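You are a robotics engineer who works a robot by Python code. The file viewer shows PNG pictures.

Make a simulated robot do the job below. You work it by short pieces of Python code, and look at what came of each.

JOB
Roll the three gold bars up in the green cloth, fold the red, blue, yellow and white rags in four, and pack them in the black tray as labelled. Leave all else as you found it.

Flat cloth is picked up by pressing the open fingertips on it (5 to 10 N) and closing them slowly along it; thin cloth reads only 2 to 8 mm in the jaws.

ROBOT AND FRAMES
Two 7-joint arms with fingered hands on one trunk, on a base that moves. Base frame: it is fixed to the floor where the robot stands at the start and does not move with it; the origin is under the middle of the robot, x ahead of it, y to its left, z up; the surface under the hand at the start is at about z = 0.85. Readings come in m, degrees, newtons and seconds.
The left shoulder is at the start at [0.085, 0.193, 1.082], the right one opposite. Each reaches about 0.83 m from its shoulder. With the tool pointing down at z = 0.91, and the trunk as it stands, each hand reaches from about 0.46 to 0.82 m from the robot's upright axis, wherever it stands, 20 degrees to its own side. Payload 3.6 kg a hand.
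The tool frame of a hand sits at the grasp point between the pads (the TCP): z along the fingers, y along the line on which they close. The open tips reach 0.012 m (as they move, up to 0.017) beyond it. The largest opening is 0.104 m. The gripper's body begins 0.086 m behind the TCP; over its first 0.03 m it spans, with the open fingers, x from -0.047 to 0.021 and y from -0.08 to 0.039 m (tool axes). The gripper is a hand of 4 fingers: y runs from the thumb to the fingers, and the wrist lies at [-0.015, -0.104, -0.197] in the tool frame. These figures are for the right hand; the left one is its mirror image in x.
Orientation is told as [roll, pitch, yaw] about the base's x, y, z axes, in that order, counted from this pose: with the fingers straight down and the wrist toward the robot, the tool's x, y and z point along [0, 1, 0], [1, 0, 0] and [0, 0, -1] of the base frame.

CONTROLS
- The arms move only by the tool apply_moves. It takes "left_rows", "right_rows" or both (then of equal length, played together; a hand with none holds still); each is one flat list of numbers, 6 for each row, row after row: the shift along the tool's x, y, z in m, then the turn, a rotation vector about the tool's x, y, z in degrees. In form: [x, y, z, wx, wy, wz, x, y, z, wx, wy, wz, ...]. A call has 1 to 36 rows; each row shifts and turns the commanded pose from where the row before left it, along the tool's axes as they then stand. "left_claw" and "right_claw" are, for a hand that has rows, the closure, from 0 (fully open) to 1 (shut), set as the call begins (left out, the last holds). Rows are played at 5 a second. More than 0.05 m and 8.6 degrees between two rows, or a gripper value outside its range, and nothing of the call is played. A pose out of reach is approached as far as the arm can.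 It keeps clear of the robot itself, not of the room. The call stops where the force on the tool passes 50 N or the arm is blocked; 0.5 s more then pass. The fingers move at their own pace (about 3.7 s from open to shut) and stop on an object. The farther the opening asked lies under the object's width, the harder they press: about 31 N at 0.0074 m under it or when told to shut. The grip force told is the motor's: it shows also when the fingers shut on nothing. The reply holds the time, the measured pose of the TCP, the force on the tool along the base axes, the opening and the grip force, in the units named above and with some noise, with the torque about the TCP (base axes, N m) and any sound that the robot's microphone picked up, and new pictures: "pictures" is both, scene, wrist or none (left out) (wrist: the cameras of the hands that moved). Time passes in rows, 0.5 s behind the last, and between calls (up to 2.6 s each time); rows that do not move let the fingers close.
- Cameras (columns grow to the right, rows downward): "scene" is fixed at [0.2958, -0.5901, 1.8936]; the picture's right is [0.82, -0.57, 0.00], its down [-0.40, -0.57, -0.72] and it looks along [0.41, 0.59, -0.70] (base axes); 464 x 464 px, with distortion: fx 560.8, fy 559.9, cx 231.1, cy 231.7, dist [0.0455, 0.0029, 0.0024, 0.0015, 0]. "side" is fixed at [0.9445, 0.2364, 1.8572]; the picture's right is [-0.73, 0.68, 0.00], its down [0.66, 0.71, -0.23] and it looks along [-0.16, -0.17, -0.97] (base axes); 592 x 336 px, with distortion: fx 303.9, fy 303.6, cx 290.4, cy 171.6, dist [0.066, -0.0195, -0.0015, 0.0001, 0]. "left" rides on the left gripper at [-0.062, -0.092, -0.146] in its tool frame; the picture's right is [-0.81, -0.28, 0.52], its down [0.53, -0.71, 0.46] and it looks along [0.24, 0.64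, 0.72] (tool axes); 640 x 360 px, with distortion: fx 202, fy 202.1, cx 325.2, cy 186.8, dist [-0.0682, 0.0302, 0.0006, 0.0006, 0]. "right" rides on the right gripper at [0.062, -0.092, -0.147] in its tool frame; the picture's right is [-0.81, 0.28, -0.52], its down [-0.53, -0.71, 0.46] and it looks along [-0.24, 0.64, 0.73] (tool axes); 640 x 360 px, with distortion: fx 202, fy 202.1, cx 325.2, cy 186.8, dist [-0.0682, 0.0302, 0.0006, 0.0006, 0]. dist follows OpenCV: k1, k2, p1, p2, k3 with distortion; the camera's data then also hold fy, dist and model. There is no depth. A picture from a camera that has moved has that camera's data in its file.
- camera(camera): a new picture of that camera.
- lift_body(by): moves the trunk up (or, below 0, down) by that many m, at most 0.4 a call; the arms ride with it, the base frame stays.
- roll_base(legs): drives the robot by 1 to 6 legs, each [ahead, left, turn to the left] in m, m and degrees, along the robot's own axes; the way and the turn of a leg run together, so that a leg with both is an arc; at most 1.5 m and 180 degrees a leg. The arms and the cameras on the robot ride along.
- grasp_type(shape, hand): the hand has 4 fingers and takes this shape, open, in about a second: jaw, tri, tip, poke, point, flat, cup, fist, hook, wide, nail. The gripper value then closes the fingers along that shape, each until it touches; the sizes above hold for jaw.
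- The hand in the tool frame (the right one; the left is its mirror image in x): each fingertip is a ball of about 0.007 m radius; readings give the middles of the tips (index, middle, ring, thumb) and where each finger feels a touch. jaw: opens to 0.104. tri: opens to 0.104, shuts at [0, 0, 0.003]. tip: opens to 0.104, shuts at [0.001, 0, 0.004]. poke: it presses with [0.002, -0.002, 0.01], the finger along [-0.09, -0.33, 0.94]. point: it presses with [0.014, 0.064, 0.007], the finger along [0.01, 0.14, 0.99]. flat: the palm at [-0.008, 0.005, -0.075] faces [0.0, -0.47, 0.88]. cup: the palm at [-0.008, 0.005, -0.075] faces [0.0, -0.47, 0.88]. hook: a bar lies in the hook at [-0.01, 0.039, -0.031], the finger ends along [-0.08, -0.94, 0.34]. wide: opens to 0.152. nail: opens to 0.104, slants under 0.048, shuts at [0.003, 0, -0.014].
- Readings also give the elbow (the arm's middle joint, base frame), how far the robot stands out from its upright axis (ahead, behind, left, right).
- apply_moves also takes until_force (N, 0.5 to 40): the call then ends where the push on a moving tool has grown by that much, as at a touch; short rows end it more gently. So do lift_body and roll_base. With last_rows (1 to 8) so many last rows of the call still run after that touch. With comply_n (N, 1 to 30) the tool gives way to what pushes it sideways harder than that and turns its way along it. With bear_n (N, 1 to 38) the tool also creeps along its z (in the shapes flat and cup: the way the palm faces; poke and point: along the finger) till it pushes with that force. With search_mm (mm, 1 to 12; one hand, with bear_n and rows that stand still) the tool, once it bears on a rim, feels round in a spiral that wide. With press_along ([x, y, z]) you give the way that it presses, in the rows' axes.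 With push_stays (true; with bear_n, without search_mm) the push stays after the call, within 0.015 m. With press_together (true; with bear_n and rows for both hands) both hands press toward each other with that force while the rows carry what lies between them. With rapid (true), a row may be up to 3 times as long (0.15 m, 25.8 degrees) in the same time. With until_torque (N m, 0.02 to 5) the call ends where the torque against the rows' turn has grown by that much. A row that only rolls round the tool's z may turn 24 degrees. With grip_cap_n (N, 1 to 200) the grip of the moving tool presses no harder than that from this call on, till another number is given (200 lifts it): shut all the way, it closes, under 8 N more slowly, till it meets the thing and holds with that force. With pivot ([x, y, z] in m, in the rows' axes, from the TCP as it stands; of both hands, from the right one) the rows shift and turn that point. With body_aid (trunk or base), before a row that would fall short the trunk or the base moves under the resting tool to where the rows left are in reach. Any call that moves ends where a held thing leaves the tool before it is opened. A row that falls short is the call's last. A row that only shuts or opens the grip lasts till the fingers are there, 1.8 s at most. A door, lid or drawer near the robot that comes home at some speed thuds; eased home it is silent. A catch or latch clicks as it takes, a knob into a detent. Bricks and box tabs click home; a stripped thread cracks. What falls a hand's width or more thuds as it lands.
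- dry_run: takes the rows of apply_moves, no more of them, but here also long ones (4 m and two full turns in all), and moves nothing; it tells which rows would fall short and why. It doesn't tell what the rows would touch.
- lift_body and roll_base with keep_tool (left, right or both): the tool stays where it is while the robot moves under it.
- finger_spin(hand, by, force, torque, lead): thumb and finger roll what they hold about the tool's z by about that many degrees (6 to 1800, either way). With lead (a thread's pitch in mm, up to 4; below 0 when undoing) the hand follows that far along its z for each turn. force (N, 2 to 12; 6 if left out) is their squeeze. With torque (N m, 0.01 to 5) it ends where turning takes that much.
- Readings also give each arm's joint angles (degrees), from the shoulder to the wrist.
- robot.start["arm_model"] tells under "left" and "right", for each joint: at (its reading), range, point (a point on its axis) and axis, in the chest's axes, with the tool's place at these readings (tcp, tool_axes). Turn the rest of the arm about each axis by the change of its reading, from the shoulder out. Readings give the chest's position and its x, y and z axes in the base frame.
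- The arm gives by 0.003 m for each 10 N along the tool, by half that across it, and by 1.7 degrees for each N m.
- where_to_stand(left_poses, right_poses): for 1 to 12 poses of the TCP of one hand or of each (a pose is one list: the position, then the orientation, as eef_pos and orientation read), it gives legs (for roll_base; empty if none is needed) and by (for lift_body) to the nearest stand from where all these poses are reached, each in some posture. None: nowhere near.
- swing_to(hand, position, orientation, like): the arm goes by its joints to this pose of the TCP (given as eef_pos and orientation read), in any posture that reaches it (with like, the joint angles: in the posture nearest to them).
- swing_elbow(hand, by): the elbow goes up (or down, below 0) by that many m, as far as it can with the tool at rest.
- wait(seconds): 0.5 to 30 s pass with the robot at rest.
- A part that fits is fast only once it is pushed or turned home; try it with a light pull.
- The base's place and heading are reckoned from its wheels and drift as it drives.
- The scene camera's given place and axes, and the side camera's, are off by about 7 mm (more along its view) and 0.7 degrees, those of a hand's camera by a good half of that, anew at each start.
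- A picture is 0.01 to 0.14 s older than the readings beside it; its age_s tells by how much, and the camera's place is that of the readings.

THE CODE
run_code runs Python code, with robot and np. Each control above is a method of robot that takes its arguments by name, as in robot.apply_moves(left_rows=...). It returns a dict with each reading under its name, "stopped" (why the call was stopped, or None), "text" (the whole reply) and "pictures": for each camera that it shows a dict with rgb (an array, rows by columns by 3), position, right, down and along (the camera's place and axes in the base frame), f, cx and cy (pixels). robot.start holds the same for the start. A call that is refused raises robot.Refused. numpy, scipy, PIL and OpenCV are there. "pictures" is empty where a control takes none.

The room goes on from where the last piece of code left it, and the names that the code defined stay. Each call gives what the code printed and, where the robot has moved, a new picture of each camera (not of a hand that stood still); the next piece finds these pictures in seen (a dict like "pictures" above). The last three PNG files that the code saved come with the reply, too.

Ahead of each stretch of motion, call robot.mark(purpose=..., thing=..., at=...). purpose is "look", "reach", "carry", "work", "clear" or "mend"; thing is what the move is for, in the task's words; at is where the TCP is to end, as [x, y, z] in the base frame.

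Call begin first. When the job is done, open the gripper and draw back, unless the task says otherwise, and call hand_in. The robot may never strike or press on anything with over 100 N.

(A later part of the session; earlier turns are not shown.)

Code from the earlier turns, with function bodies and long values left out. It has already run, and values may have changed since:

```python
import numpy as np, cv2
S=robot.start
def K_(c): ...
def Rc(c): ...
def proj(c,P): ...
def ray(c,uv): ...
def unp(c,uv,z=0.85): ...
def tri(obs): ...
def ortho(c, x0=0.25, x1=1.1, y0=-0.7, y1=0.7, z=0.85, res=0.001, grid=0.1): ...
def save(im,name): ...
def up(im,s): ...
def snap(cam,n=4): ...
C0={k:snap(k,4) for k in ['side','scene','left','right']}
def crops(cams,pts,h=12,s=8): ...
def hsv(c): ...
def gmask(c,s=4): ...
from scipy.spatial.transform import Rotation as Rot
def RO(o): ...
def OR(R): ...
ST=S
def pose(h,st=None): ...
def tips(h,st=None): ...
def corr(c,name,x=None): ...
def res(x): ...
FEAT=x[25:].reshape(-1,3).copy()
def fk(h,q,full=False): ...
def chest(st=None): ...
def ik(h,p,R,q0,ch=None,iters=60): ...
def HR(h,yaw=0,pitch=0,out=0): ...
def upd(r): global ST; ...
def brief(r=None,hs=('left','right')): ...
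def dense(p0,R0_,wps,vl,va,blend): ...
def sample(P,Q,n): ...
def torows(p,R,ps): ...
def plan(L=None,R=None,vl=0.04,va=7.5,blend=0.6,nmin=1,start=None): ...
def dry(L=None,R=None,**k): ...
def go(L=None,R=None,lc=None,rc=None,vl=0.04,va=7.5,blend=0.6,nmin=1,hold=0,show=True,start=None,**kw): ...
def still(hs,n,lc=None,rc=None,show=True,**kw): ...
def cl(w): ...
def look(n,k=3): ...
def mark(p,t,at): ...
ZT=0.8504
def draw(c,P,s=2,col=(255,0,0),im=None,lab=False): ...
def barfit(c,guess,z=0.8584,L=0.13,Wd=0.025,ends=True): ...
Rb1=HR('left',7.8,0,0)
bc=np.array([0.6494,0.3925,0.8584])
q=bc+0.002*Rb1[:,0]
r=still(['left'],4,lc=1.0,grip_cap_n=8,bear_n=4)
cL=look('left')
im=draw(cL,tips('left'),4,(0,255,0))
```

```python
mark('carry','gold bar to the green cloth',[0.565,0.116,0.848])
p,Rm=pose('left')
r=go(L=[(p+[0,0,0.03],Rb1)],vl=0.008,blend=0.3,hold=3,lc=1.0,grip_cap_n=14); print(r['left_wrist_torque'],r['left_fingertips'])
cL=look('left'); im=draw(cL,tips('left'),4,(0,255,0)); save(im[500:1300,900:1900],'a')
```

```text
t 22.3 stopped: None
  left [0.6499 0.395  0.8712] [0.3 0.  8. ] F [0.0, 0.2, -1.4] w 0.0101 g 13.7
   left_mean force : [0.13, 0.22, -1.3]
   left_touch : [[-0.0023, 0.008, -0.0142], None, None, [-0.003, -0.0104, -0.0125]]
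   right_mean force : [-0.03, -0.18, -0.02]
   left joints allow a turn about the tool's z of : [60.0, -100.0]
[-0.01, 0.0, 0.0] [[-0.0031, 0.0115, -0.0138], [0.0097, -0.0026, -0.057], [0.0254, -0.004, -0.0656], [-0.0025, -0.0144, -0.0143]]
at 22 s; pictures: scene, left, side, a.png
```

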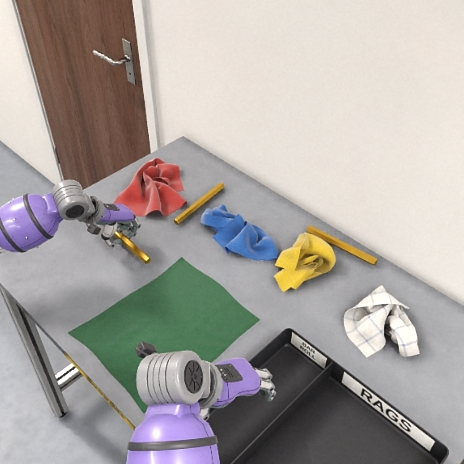

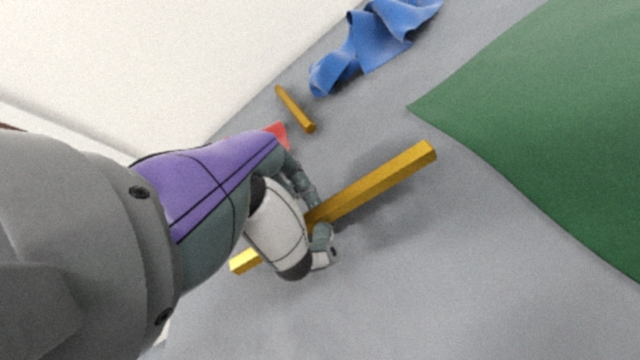

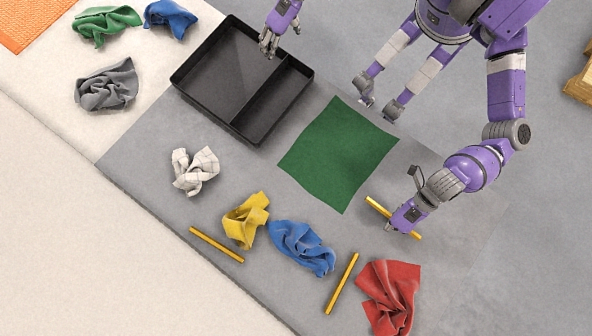

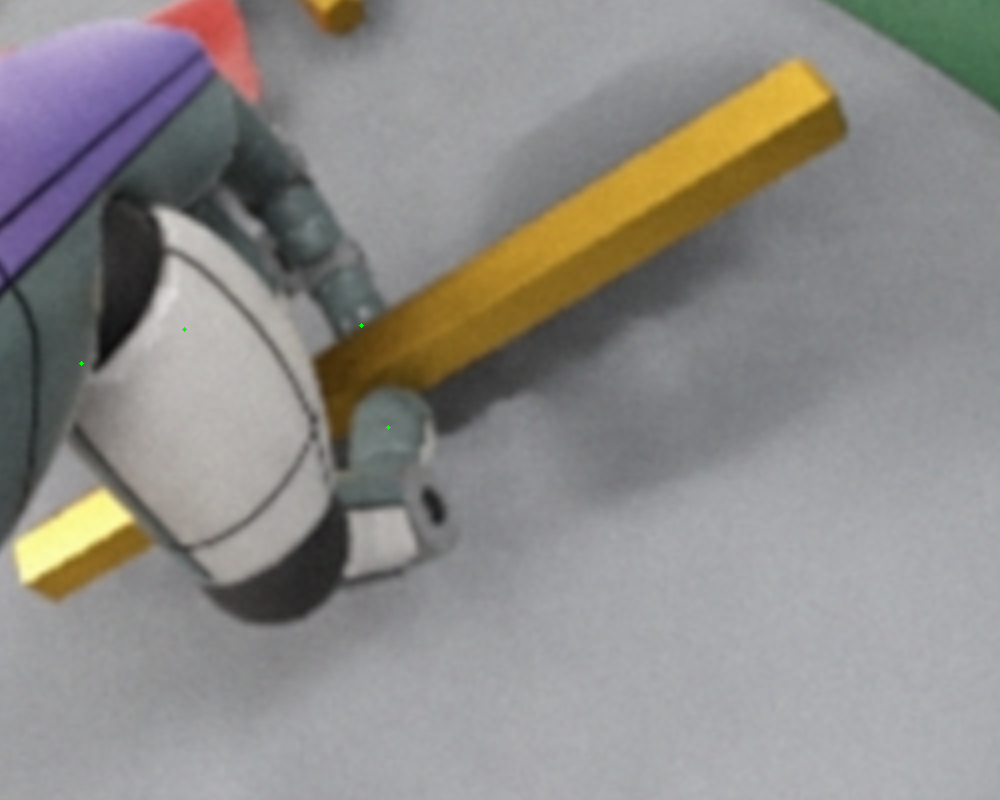

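```python
YAW=9.3; U=np.array([np.cos(np.radians(YAW)),np.sin(np.radians(YAW)),0]); V=np.array([-U[1],U[0],0]); Z=np.array([0,0,1.])
print(barfit(cL,(0.65,0.393,8),z=0.8712+0.014,L=0.112))
Rp=HR('left',YAW,0,0)
B1=np.array([0.5635,0.112,0])
off=np.array([-0.003,-0.001,-0.014])
tg=B1+[0,0,0.8605]-Rp@off
p,Rm=pose('left')
L=[(p+[-0.02,-0.06,0.008],Rp),(tg+[0.004,0.015,0.028],Rp),(tg+[0,0,0.005],Rp,0.5)]
dry(L=L,vl=0.03)
r=go(L=L,vl=0.03)
cL=look('left'); save(ortho(cL,0.40,0.70,-0.08,0.3,z=0.865,res=0.0004,grid=0.02),'a')
for n in ['left','side','scene']:
    print(n,barfit(cL if n=='left' else look(n),(B1[0],B1[1],YAW),z=0.8655,L=0.112))
```

```text
(array([0.6508, 0.3871, 0.8852]), np.float64(7.510633336959828), np.float64(0.19400000000000017), np.float64(0.021))
15 rows: every row is in reach
left fingertips at the last pose, as now bent (base frame): [[0.575, 0.114, 0.866], [0.558, 0.123, 0.911], [0.555, 0.139, 0.919], [0.548, 0.11, 0.867]]
t 25.5 stopped: None
  left [0.5622 0.1145 0.8531] [-0.2  0.4  9. ] F [0.1, 0.4, -1.2] w 0.0101 g 13.8
   left_touch : [[-0.0034, 0.0073, -0.0139], None, None, [-0.0032, -0.0109, -0.0124]]
   left joints allow a turn about the tool's z of : [210.0, -120.0]
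left (array([0.5706, 0.0676, 0.8655]), np.float64(9.019274678500414), np.float64(0.1170000000000001), np.float64(0.0225))
side (array([0.5621, 0.1085, 0.8655]), np.float64(8.930582717063976), np.float64(0.20550000000000018), np.float64(0.026000000000000002))
scene (array([0.5672, 0.0921, 0.8655]), np.float64(7.877998104050188), np.float64(0.08250000000000007), np.float64(0.019))
at 26 s; pictures: scene, left, side, a.png
```

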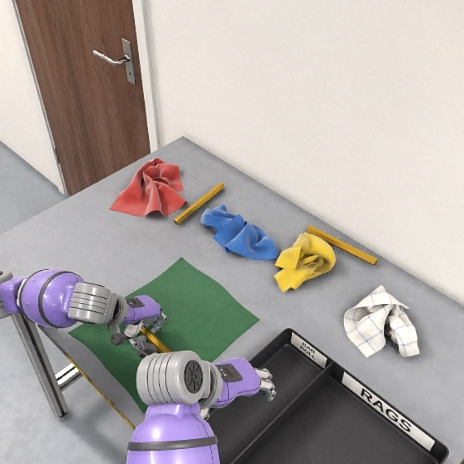

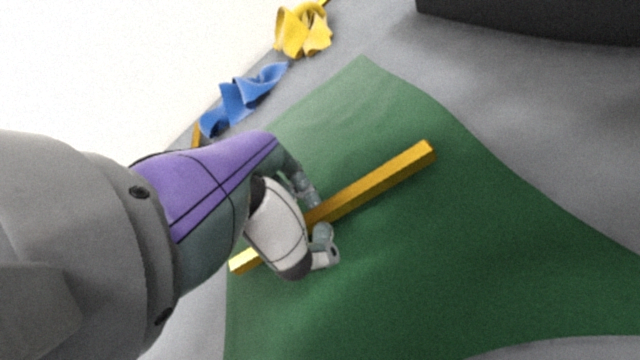

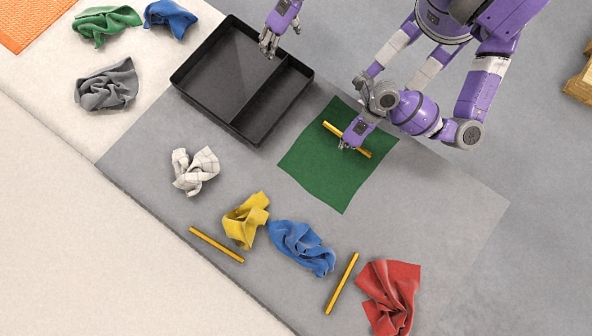

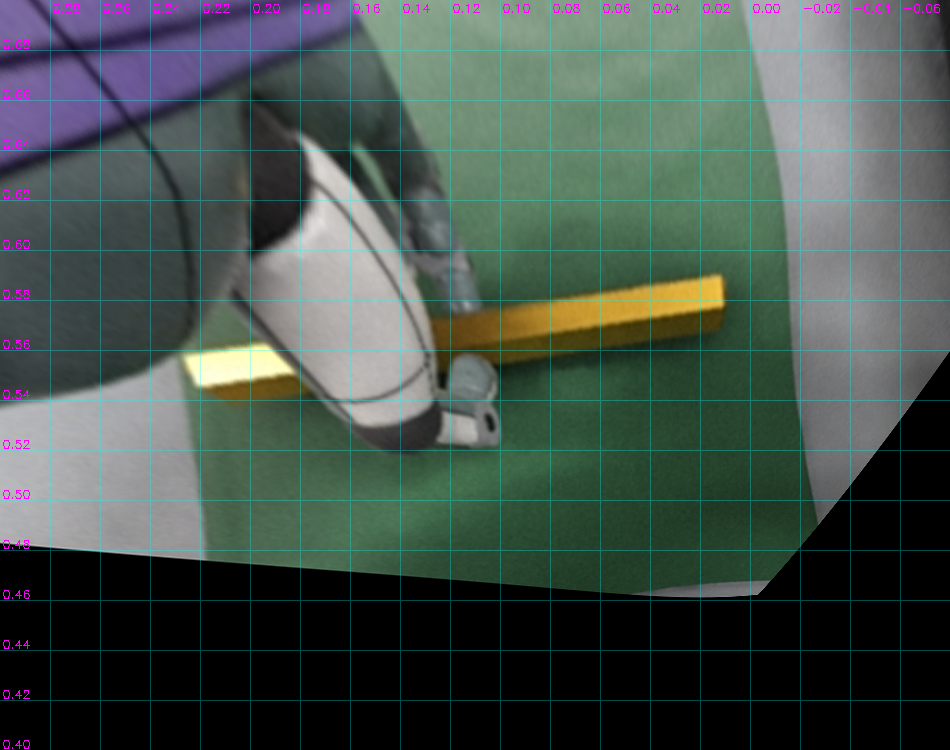

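```python
r=go(L=[(tg+[0,0,-0.006],Rp)],blend=0,vl=0.002,until_force=2.0)
mark('clear','gold bar',tg+[0,0,0.06])
r=still(['left'],1,lc=cl(0.028)); print(tips('left'))
```

```text
t 27.3 stopped: stopped in row 7 (left hand): the force on the tool changed by as much as was asked; the commanded pose now lies on the row's line, as far along as the tool got
  left [0.5631 0.1156 0.8457] [0.1 0.1 9. ] F [0.3, -0.1, 0.3] w 0.0099 g 14.2
   left_touch : [[-0.0032, 0.0086, -0.0144], None, None, [-0.0029, -0.0094, -0.0137]]
   left joints allow a turn about the tool's z of : [210.0, -130.0]
   stopped in row 7 (left hand) : the force on the tool changed by as much as was asked; the commanded pose now lies on the row's line, as far along as the tool got
t 28.8 stopped: None
  left [0.5632 0.1156 0.8455] [0.1 0.1 9. ] F [0.2, 0.2, -0.2] w 0.0285 g 0.2
   left_mean force : [0.3, 0.12, 0.22]
   right_mean force : [-0.08, -0.14, 0.0]
   left joints allow a turn about the tool's z of : [210.0, -130.0]
[[0.5845 0.1172 0.8594]
 [0.5577 0.1245 0.8937]
 [0.5527 0.1395 0.9015]
 [0.5419 0.1102 0.8604]]
at 29 s; pictures: scene, left, side
```

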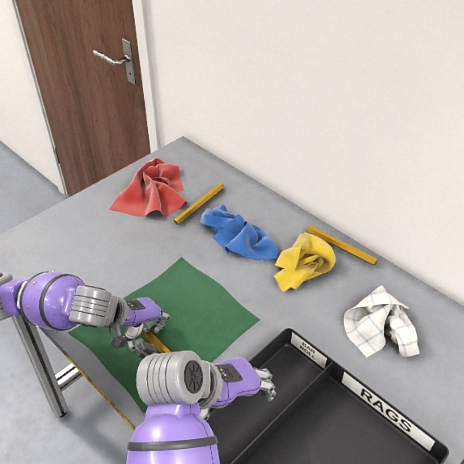

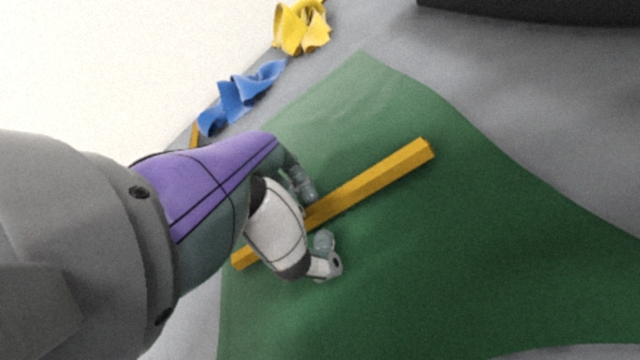

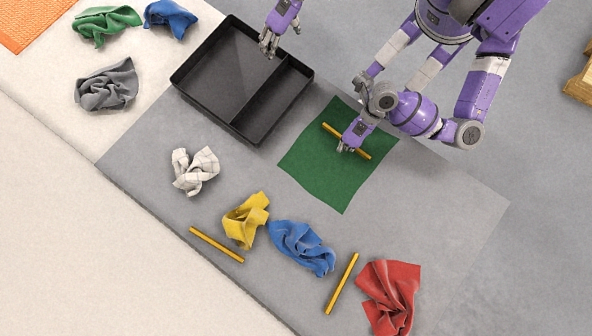

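```python
CH0=(np.array([0.068,0.0,1.0931]),np.array([[0.8326,0,-0.5539],[0,1,0],[0.5539,0,0.8326]]).T)
def chat(x,y,hd,ch0=None):
    cp,cR=ch0 or CH0; Rz=Rot.from_euler('z',hd,degrees=True).as_matrix()
    return np.array([x,y,0])+Rz@cp,Rz@cR
QN={'left':np.array([94.9,52.6,-39.1,78.3,53.8,-76.8,19.4]),'right':np.array(S['right_joint angles'])}
b2=(FEAT[6]+FEAT[7])/2; b3=(FEAT[8]+FEAT[9])/2
def edge_d(x,y): return (0.431-0.162*y-x)*0.987
for hd in [9,15,22]:
  for y in [0.1,0.17,0.24,0.3]:
    x=0.431-0.162*y-0.10/0.987
    ch=chat(x,y,hd)
    a=ik('right',[b3[0],b3[1],0.843],HR('right',16.4),QN['right'],ch)
    b=ik('left',[b2[0],b2[1],0.843],HR('left',-72.5),QN['left'],ch)
    print(hd,round(x,3),y,'R',a[0].round(),round(a[1],4),'L',b[0].round(),round(b[1],4),round(b[2],1))
```

```text
9 0.313 0.1 R [ 121.   10.  -95.   25.  -92.   48. -170.] 0.0005 L [101.  33. -44.  51.  90. -91. -71.] 0.0001 0.0
9 0.302 0.17 R [ 122.   21.  -99.   34.  -90.   45. -170.] 0.0053 L [100.  29. -46.  58.  88. -87. -62.] 0.0 0.0
9 0.291 0.24 R [ 120.   30.  -93.   39.  -97.   45. -170.] 0.0128 L [101.  23. -49.  61.  85. -83. -54.] 0.0002 0.0
9 0.281 0.3 R [ 120.   36.  -95.   42.  -98.   42. -170.] 0.0202 L [102.  16. -51.  59.  83. -80. -50.] 0.0001 0.0
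15 0.313 0.1 R [ 112.   24.  -68.   43. -120.   58. -163.] 0.0 L [107.  22. -47.  40.  88. -90. -76.] 0.0001 0.0
15 0.302 0.17 R [ 117.   31.  -83.   41. -102.   51. -170.] 0.0002 L [105.  18. -49.  48.  87. -86. -66.] 0.0001 0.0
15 0.291 0.24 R [ 123.   39. -101.   45.  -90.   43. -170.] 0.0082 L [105.  12. -52.  50.  85. -83. -59.] 0.0 0.0
15 0.281 0.3 R [ 120.   45.  -94.   47.  -97.   43. -170.] 0.0156 L [106.   6. -53.  48.  83. -80. -55.] 0.0 0.0
22 0.313 0.1 R [ 109.   38.  -67.   56. -121.   60. -157.] 0.0001 L [116.   4. -50.  11.  87. -89. -90.] 0.0018 0.6
22 0.302 0.17 R [ 108.   44.  -65.   53. -115.   58. -167.] 0.0002 L [111.   3. -52.  29.  87. -86. -75.] 0.0 0.0
22 0.291 0.24 R [ 124.   51. -101.   51.  -90.   44. -170.] 0.0048 L [110.  -2. -53.  32.  85. -82. -68.] 0.0001 0.0
22 0.281 0.3 R [ 123.   57.  -99.   52.  -94.   42. -170.] 0.0117 L [112. -10. -54.  26.  84. -79. -66.] 0.0 0.0
at 29 s; pictures: none, as the robot has not moved
```

```python
p,Rm=pose('left')
L=[(p+[0,0,0.035],Rp,0.5),([0.585,0.12,0.93],HR('left',-25)),([0.62,0.12,0.945],HR('left',-85))]
dry(L=L)
r=go(L=L)
print(barfit(look('side'),(B1[0],B1[1],YAW),z=0.8595,L=0.112))
mark('reach','gold bar at the back',[0.62,-0.28,1.0])
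r=upd(robot.grasp_type(shape='nail',hand='right'))
qr=ik('right',[0.62,-0.28,1.0],HR('right',0),[110,50,-50,90,65,-85,40]); print(qr)
try:
    r=upd(robot.swing_to(hand='right',position=[0.62,-0.28,1.0],orientation=[0,0,0],like=[float(v) for v in qr[0]])); brief(r); print(r['right_joint angles'])
except robot.Refused as e: print('refused',e)
```

```text
18 rows: every row is in reach
left fingertips at the last pose, as now bent (base frame): [[0.62, 0.099, 0.959], [0.628, 0.125, 0.993], [0.644, 0.129, 1.001], [0.616, 0.142, 0.96]]
t 32.9 stopped: None
  left [0.6195 0.1198 0.9453] [  0.2  -0.2 -85. ] F [0.1, 0.6, 0.0] w 0.0281 g 0.0
   left joints allow a turn about the tool's z of : [30.0, -200.0]
(array([0.5792, 0.0226, 0.8595]), np.float64(-2.0099324740201556), np.float64(0.026500000000000024), np.float64(0.025))
(array([112.8666,  51.7487, -52.4021,  92.3867,  62.5814, -88.1803,  31.54  ]), np.float64(1.4947256709562598e-05), np.float64(0.003963180809793048), array([ 0.2957, -0.4233,  1.0597]))
t 38.3 stopped: None
  left [0.6196 0.12   0.9452] [  0.2  -0.1 -84.9] F [0.1, 0.2, -0.1] w 0.0281 g 0.1
  right [ 0.6201 -0.28    0.9998] [ 0.1 -0.1  0.1] F [-0.3, -0.4, 0.0] w 0.104 g 0.0
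[113.1, 52.0, -52.8, 92.5, 62.8, -87.8, 31.7]
at 38 s; pictures: scene, right, left, side
```

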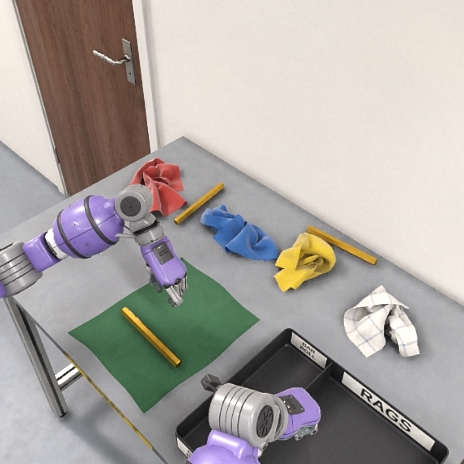

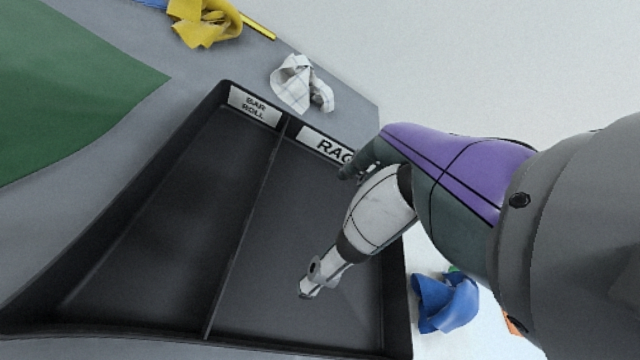

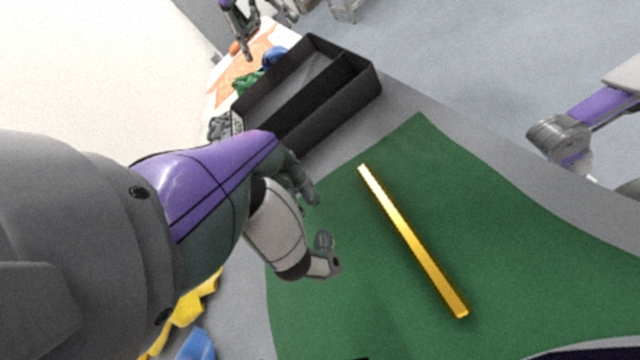

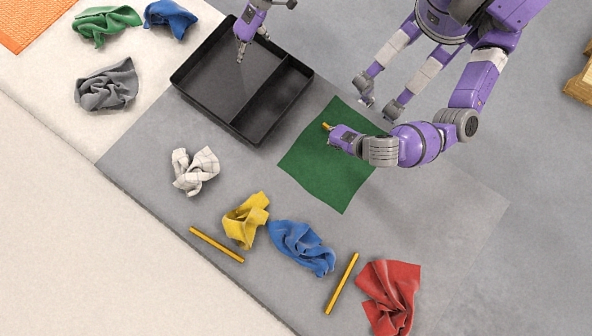

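```python
cL=corr(seen['left'],'left'); cS=corr(seen['side'],'side'); cC=corr(seen['scene'],'scene')
print('leg joint',tri([(cL,(562,138)),(cS,(363,81))]))
print('edge',unp(cC,[(3,287),(100,387),(160,457)],ZT))
print(barfit(look('scene'),(B1[0],B1[1],YAW),z=0.8595,L=0.112))
def drive(x,y,hd,**kw):
    x0,y0,h0=ST['robot x, y, heading']; th=np.radians(hd-h0); a=np.radians(h0)
    d=np.array([[np.cos(a),np.sin(a)],[-np.sin(a),np.cos(a)]])@[x-x0,y-y0]
    if abs(th)>1e-4:
        s,c=np.sin(th)/th,(1-np.cos(th))/th; d=np.linalg.solve([[s,-c],[c,s]],d)
    r=upd(robot.roll_base(legs=[[float(d[0]),float(d[1]),float(hd-h0)]],**kw)); brief(r); print(r['robot x, y, heading'],r['chest position']); return r
```

```text
leg joint (array([ 0.0762, -0.1243,  0.3724]), [0.0012066500621109213, 0.001206650062110895])
edge [[ 0.3506  0.4467  0.8504]
 [ 0.4235  0.066   0.8504]
 [ 0.4523 -0.1324  0.8504]]
(array([0.5667, 0.1138, 0.8595]), np.float64(8.307969445350643), np.float64(0.20550000000000018), np.float64(0.021500000000000002))
at 38 s; pictures: none, as the robot has not moved
```

```python
mark('reach','the two far gold bars',[0.98,0.05,1.0])
r=drive(0.30,0.15,16)
```

```text
t 40.9 stopped: None
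  left [0.8614 0.4409 0.9449] [  0.2  -0.1 -68.8] F [0.4, 0.3, -0.1] w 0.0281 g 0.0
  right [0.9733 0.0569 0.9996] [-0.1 -0.2 16.3] F [-0.3, -0.2, 0.1] w 0.104 g 0.1
[0.2984, 0.155, 15.7] [0.365, 0.1724, 1.0928]
at 41 s; pictures: scene, right, left, side
```

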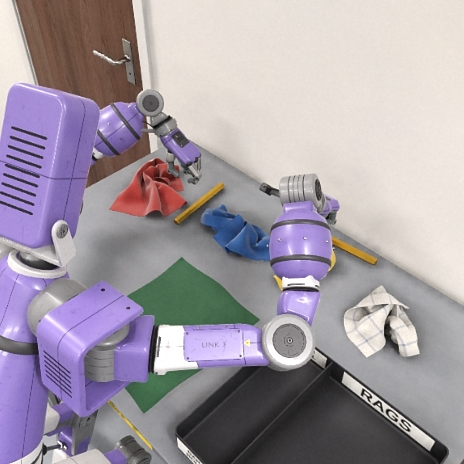

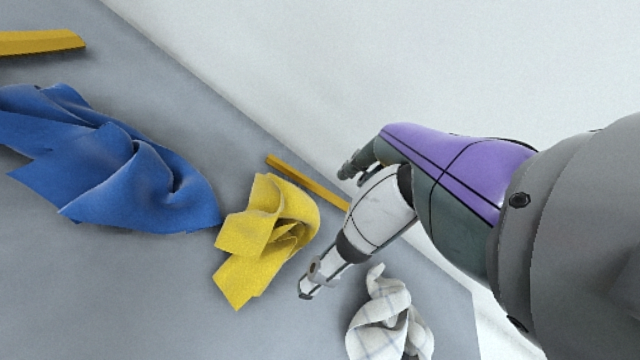

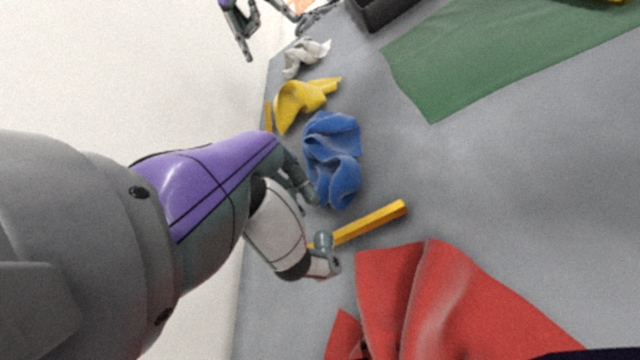

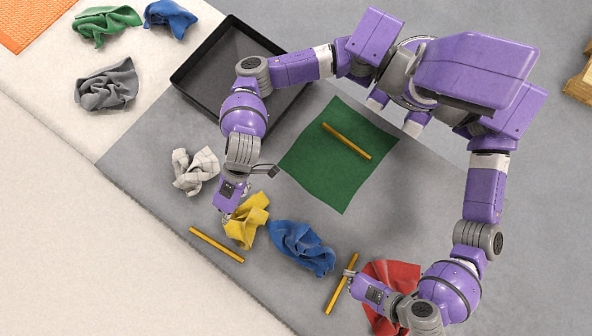

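```python
DR=np.zeros(3)  # world -> odometry: shift x,y and turn (deg) about (0.7,0.1)
def W2O(P,dr=None):
    dr=DR if dr is None else dr
    c0=np.array([0.7,0.1,0]); Rz=Rot.from_euler('z',dr[2],degrees=True).as_matrix()
    return (np.asarray(P,float)-c0)@Rz.T+c0+[dr[0],dr[1],0]
def O2W(P):
    c0=np.array([0.7,0.1,0]); Rz=Rot.from_euler('z',DR[2],degrees=True).as_matrix()
    return (np.asarray(P,float)-c0-[DR[0],DR[1],0])@Rz+c0
def fix(c,n):
    c=corr(c,n)
    if n in('side','scene'):
        Rz=Rot.from_euler('z',DR[2],degrees=True).as_matrix()
        c['position']=W2O(c['position'])
        for k in('right','down','along'): c[k]=Rz@c[k]
    return c
def look(n,k=3): return fix(snap(n,k),n)
C1={n:look(n,4) for n in ['left','right']}
idx=[0,1,6,7,8,9,11,12]
save(crops(C1,FEAT[idx],h=14,s=6),'a')
save(draw(C1['right'],FEAT,2.2),'b'); save(draw(C1['left'],FEAT,2.2),'c')
```

```text
at 41 s; pictures: a.png, b.png, c.png
```

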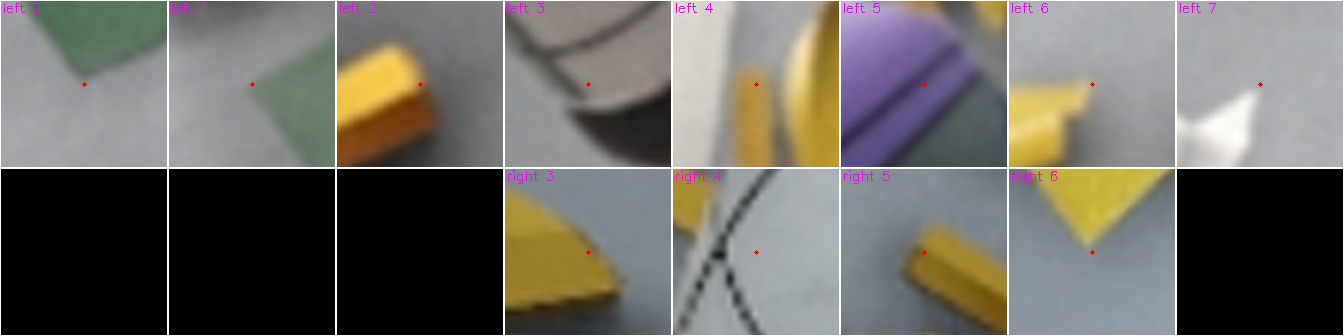

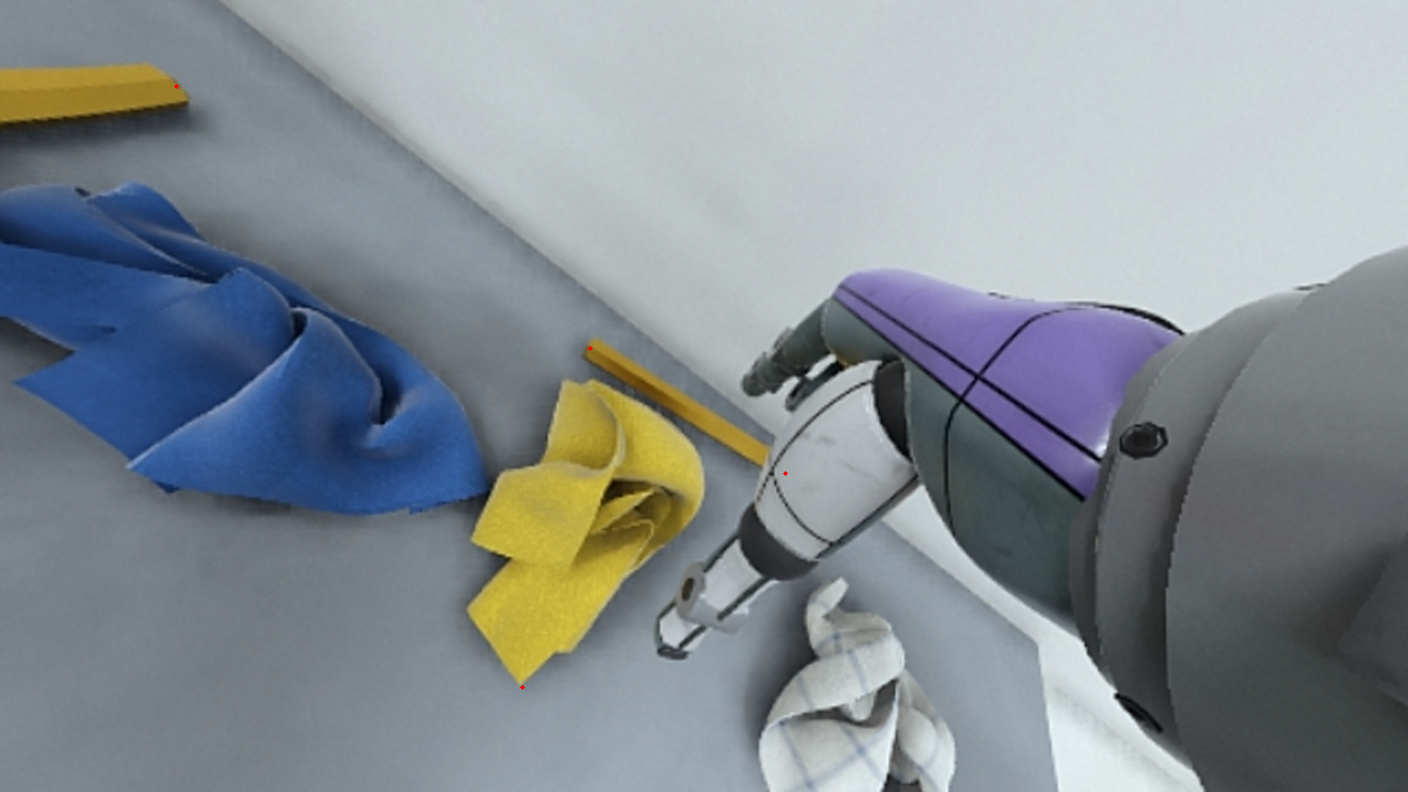

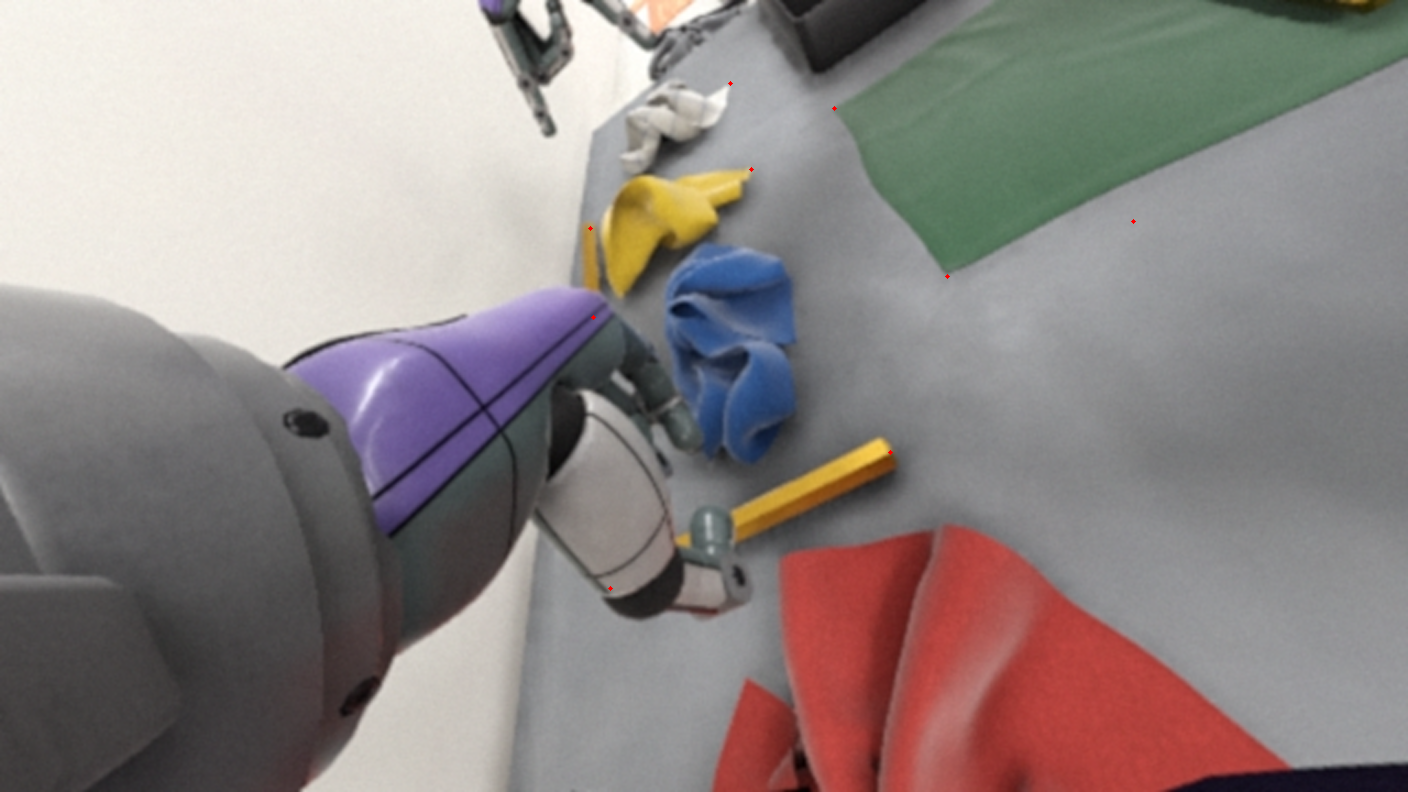

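```python
cS=look('side',5); cC=look('scene',5)
a=ortho(corr(C0['side'],'side'),1.02,1.24,-0.08,0.24,z=ZT,res=0.0005,grid=0.02)
b=ortho(C1['right'],1.02,1.24,-0.08,0.24,z=ZT,res=0.0005,grid=0.02)
c=ortho(corr(C0['scene'],'scene'),1.02,1.24,-0.08,0.24,z=ZT,res=0.0005,grid=0.02)
d=ortho(C1['left'],1.02,1.24,-0.08,0.24,z=ZT,res=0.0005,grid=0.02)
save(np.vstack([np.hstack([a,b]),np.hstack([c,d])]),'a')
def toolview(c,h,xplane=0.0,res=0.0004):
    p,R=pose(h); ys=np.arange(-0.12,0.1,res); zs=np.arange(-0.16,0.04,res)
    Zz,Yy=np.meshgrid(zs,ys,indexing='ij'); P=p+xplane*R[:,0]+Yy[...,None]*R[:,1]+Zz[...,None]*R[:,2]
    uv=proj(c,P).reshape(Zz.shape+(2,)).astype(np.float32); im=np.ascontiguousarray(cv2.remap(c['rgb'],uv[...,0],uv[...,1],cv2.INTER_CUBIC))
    for g in np.arange(-0.12,0.1,0.02):
        x=int((g+0.12)/res); cv2.line(im,(x,0),(x,len(zs)),(0,255,255),1); cv2.putText(im,'%.2f'%g,(x+1,10),0,0.35,(255,0,0),1)
    for g in np.arange(-0.16,0.04,0.02):
        y=int((g+0.16)/res); cv2.line(im,(0,y),(len(ys),y),(0,255,255),1); cv2.putText(im,'%.2f'%g,(1,y-1),0,0.35,(255,0,0),1)
    return im
save(np.hstack([toolview(C1['left'],'left',-0.003),toolview(cC,'left',-0.003)]),'b')
```

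```text
at 41 s; pictures: a.png, b.png
```

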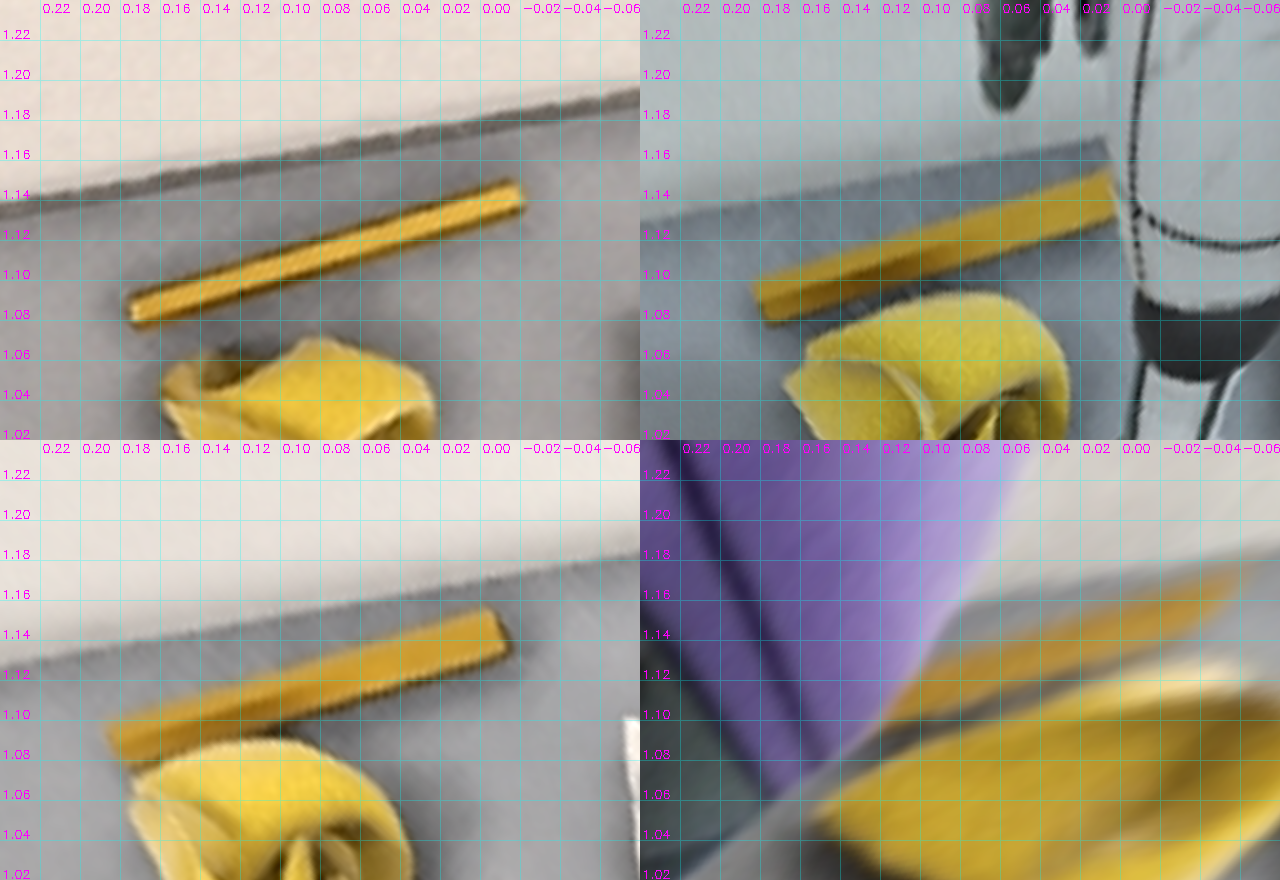

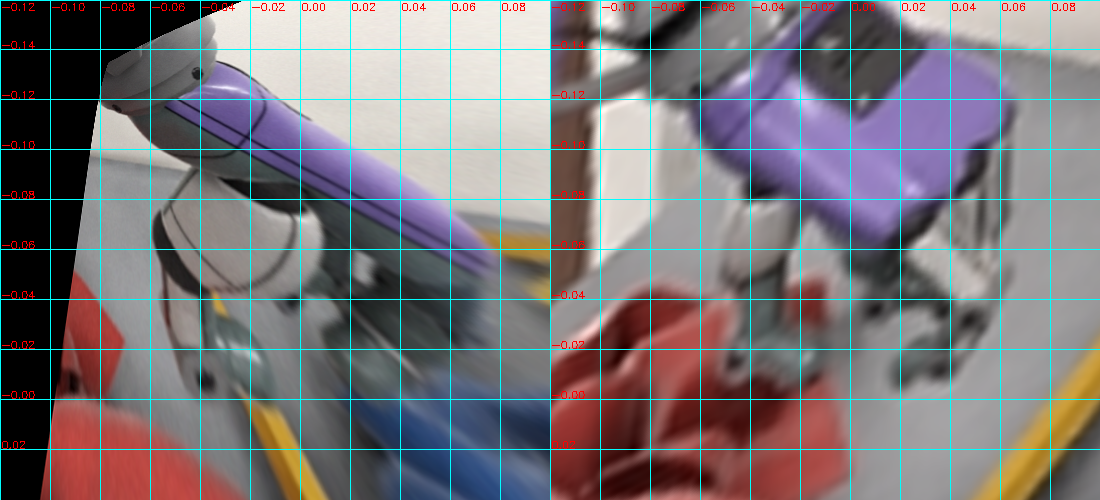

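```python
def topview(c,h,zpl=-0.03,res=0.0003):
    p,R=pose(h); ys=np.arange(-0.08,0.1,res); xs=np.arange(-0.06,0.06,res)
    Xx,Yy=np.meshgrid(xs,ys,indexing='ij'); P=p+zpl*R[:,2]+Yy[...,None]*R[:,1]+Xx[...,None]*R[:,0]
    uv=proj(c,P).reshape(Xx.shape+(2,)).astype(np.float32); im=np.ascontiguousarray(cv2.remap(c['rgb'],uv[...,0],uv[...,1],cv2.INTER_CUBIC))
    for g in np.arange(-0.08,0.1,0.02):
        x=int((g+0.08)/res); cv2.line(im,(x,0),(x,len(xs)),(0,255,255),1); cv2.putText(im,'%.2f'%g,(x+1,10),0,0.35,(255,0,0),1)
    return im
save(np.hstack([topview(cS,'left'),topview(cC,'left')]),'a')
```

```text
at 41 s; pictures: a.png
```

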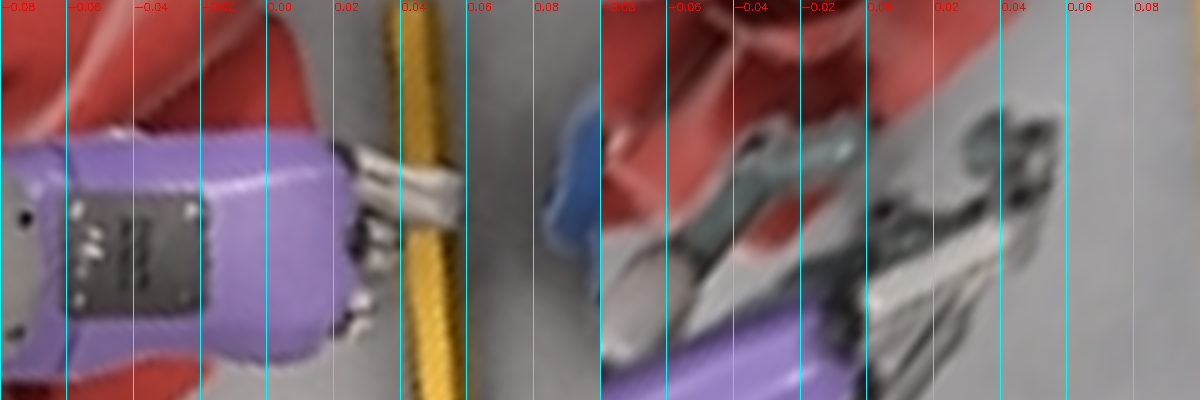

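```python
print(barfit(cS,(b3[0],b3[1],16.4),L=0.112),barfit(cS,(b2[0],b2[1],-72.5),L=0.112),barfit(cC,(b2[0],b2[1],-72.5),L=0.112))
r=upd(robot.grasp_type(shape='jaw',hand='right'))
R3=HR('right',16.4,-1.5); R2=HR('left',-72.5)
t3=b3-0.004*R3[:,1]+0.003*R3[:,0]; t3[2]=0.91
t2=b2+0.002*R2[:,0]; t2[2]=0.872
p,_=pose('right')
Rr=[(t3+[-0.02,-0.005,0.045],R3),(t3,R3,0.6)]; L=[(t2+[0,0,0.02],R2),(t2,R2,0.6)]
dry(L=L,R=Rr+[(t3-[0,0,0.05],R3)])
mark('reach','the two far gold bars',t3)
r=go(L=L,R=Rr,rc=cl(0.031),nmin=13)
cL=look('left'); cR_=look('right')
save(np.hstack([ortho(cR_,1.02,1.24,-0.08,0.24,z=0.8584,res=0.0005,grid=0.02),ortho(cL,0.79,1.01,0.27,0.59,z=0.8584,res=0.0005,grid=0.02)]),'a')
print(barfit(cR_,(b3[0],b3[1],16.4),L=0.112),barfit(cL,(b2[0],b2[1],-72.5),L=0.112))
```

```text
(array([1.1115, 0.0785, 0.8584]), np.float64(17.051160817345504), np.float64(0.20050000000000018), np.float64(0.02)) (array([0.9006, 0.4269, 0.8584]), np.float64(-73.08037438455237), np.float64(0.20100000000000018), np.float64(0.02)) (array([0.8998, 0.4262, 0.8584]), np.float64(-73.61504477338707), np.float64(0.20400000000000018), np.float64(0.025))
10 rows: every row is in reach
left fingertips at the last pose, as now bent (base frame): [[0.907, 0.407, 0.886], [0.91, 0.434, 0.919], [0.924, 0.442, 0.927], [0.894, 0.448, 0.887]]
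right fingertips at the last pose, as now bent (base frame): [[1.16, 0.104, 0.86], [1.16, 0.086, 0.857], [1.166, 0.07, 0.861], [1.049, 0.065, 0.856]]
t 46.0 stopped: None
  left [0.9022 0.4278 0.8716] [  0.   -0.1 -72.1] F [-0.2, 0.3, -0.3] w 0.0281 g 0.0
  right [1.1055 0.0819 0.9101] [ 0.  -1.5 16.4] F [-0.2, -0.1, 0.1] w 0.0294 g 0.1
   left joints allow a turn about the tool's z of : [10.0, -180.0]
   right joints allow a turn about the tool's z of : [60.0, -20.0]
(array([1.1114, 0.0795, 0.8584]), np.float64(17.208152996025976), np.float64(0.20650000000000018), np.float64(0.0195)) (array([0.9036, 0.4267, 0.8584]), np.float64(-73.32819844986349), np.float64(0.20350000000000018), np.float64(0.0195))
at 46 s; pictures: scene, right, left, side, a.png
```

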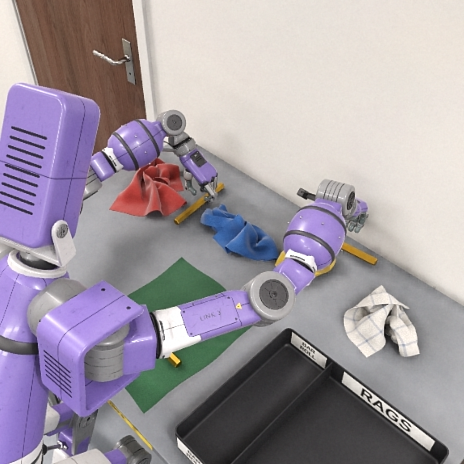

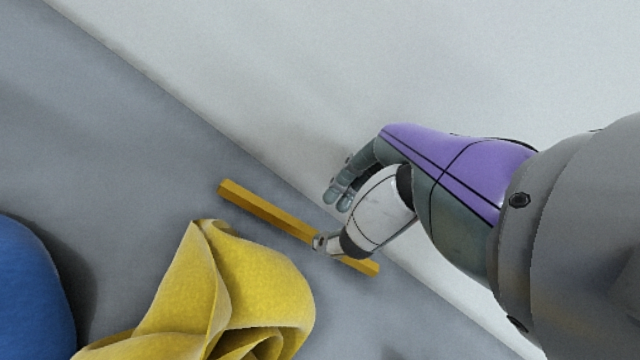

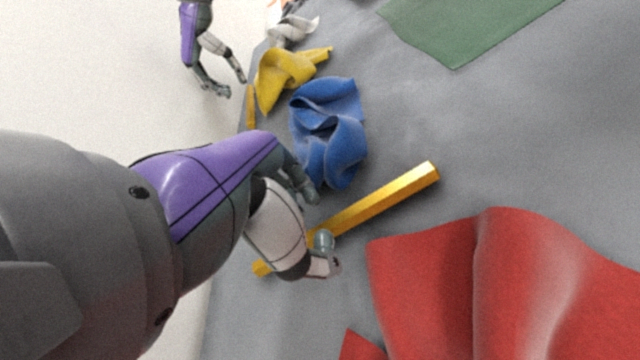

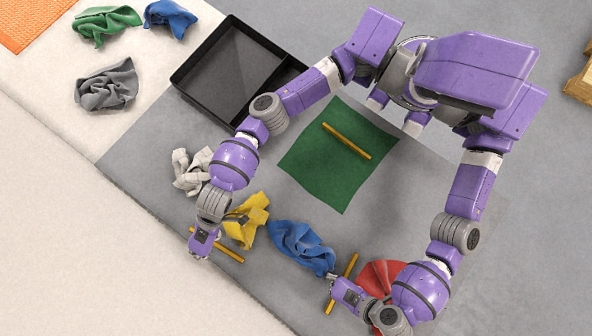

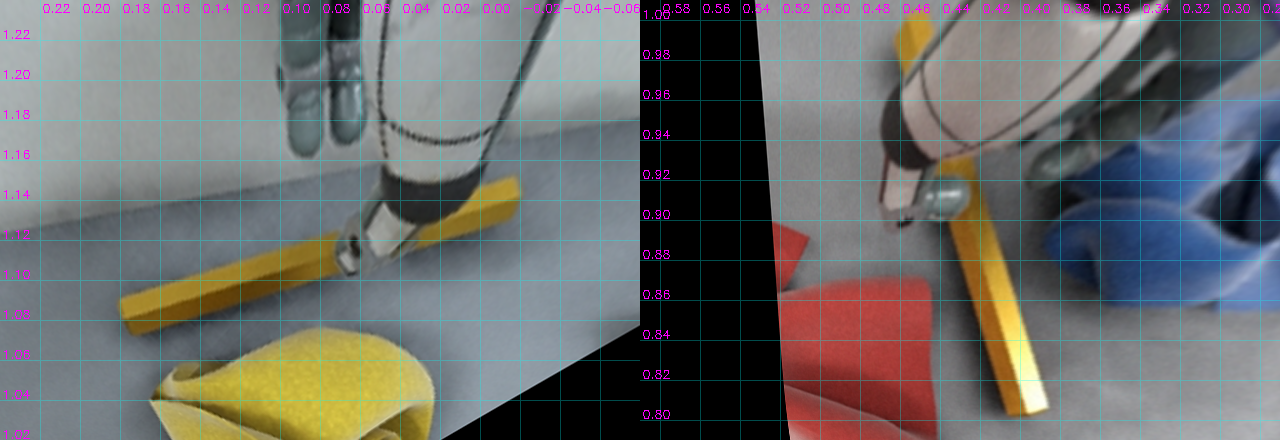

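```python
print(ST['right_fingertips'])
b3=np.array([1.1114,0.0795,0.8584]); b2=np.array([0.901,0.4265,0.8584])
R3=HR('right',17.1,-1.5); R2=HR('left',-73.2)
t3=b3-0.0015*R3[:,1]+0.003*R3[:,0]; t3[2]=0.8665
t2=b2+0.0025*R2[:,0]; t2[2]=0.848
r=go(L=[(t2,R2)],R=[(t3+[0,0,0.02],R3),(t3,R3)],vl=0.012,blend=0.3)
r=still(['left','right'],5,bear_n=4)
print(tips('left')[[0,3]]); print(tips('right'))
```

```text
[[0.0058, 0.0216, 0.0044], [-0.0113, 0.0224, 0.004], [-0.0272, 0.0228, -0.0004], [0.0003, -0.0234, 0.0024]]
t 47.6 stopped: None
  left [0.9034 0.427  0.8486] [ -0.1  -0.2 -73.7] F [-0.1, 0.3, 0.1] w 0.0281 g 0.0
  right [1.1095 0.0816 0.8663] [ 0.  -1.5 16.9] F [-0.3, -0.4, 0.0] w 0.0294 g 0.1
   left joints allow a turn about the tool's z of : [0.0, -180.0]
   right joints allow a turn about the tool's z of : [60.0, -20.0]
t 49.1 stopped: None
  left [0.9036 0.4262 0.8433] [  0.1  -0.3 -73.7] F [0.9, 0.6, 4.0] w 0.0281 g 0.1
  right [1.1093 0.0819 0.8623] [ 0.  -1.6 17. ] F [-0.2, -0.8, 4.3] w 0.0297 g 0.1
   left_mean force : [0.42, 0.31, 1.7]
   left_touch : [[-0.0056, 0.0171, -0.0075], [0.0105, 0.0031, -0.0246], None, None]
   right_mean force : [-0.26, -0.49, 1.94]
   right_touch : [None, None, None, [0.0028, -0.0263, 0.0118]]
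   left joints allow a turn about the tool's z of : [0.0, -180.0]
   right joints allow a turn about the tool's z of : [60.0, -20.0]
[[0.9079 0.4053 0.8573]
 [0.8955 0.4467 0.8581]]
[[1.1284 0.0938 0.8585]
 [1.1341 0.0777 0.8589]
 [1.139  0.0625 0.8633]
 [1.0869 0.0754 0.8592]]
at 49 s; pictures: scene, right, left, side
```

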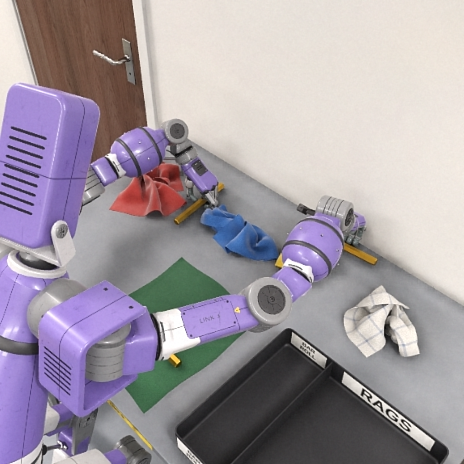

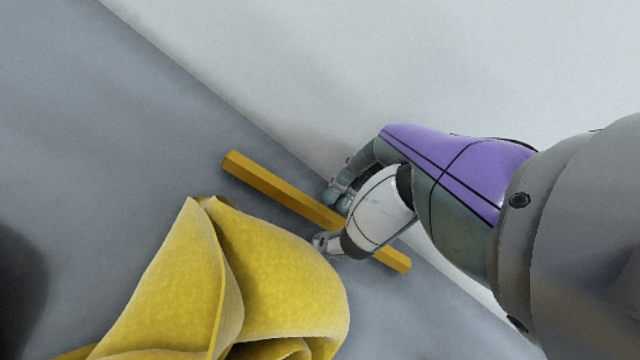

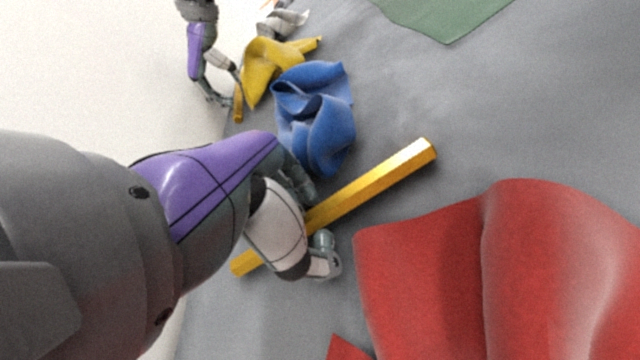

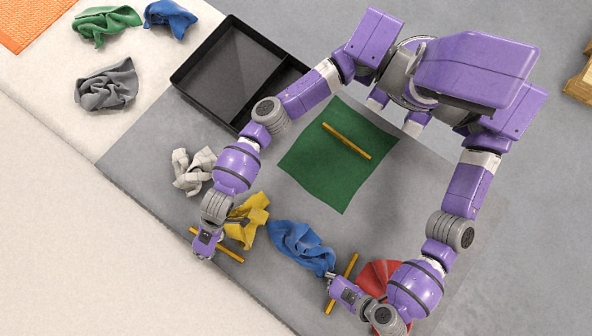

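```python
r=still(['left','right'],5,lc=1.0,rc=1.0,grip_cap_n=8,bear_n=6)
print(tips('left')[[0,3]]); print(tips('right'))
```

```text
t 51.4 stopped: None
  left [0.9034 0.4265 0.843 ] [  0.   -0.4 -73.7] F [-0.7, 0.4, 5.2] w 0.0138 g 7.7
  right [1.1089 0.0823 0.8623] [ 0.  -1.7 17.1] F [-1.4, -0.2, 5.1] w 0.0147 g 8.0
   left_mean force : [0.07, 0.44, 5.51]
   left_touch : [[-0.0041, 0.0124, -0.012], None, None, [-0.002, -0.0114, -0.014]]
   right_mean force : [-1.11, -0.41, 5.41]
   right_touch : [[0.0056, 0.0061, 0.0042], [-0.0107, 0.0057, 0.0039], [-0.0282, 0.0054, 0.0029], [0.0005, -0.0157, 0.0059]]
   left joints allow a turn about the tool's z of : [0.0, -180.0]
   right joints allow a turn about the tool's z of : [60.0, -20.0]
[[0.904  0.4132 0.8574]
 [0.8959 0.4405 0.8582]]
[[1.1181 0.092  0.8591]
 [1.124  0.0753 0.8582]
 [1.1273 0.059  0.8611]
 [1.0909 0.0766 0.8587]]
at 51 s; pictures: scene, right, left, side
```

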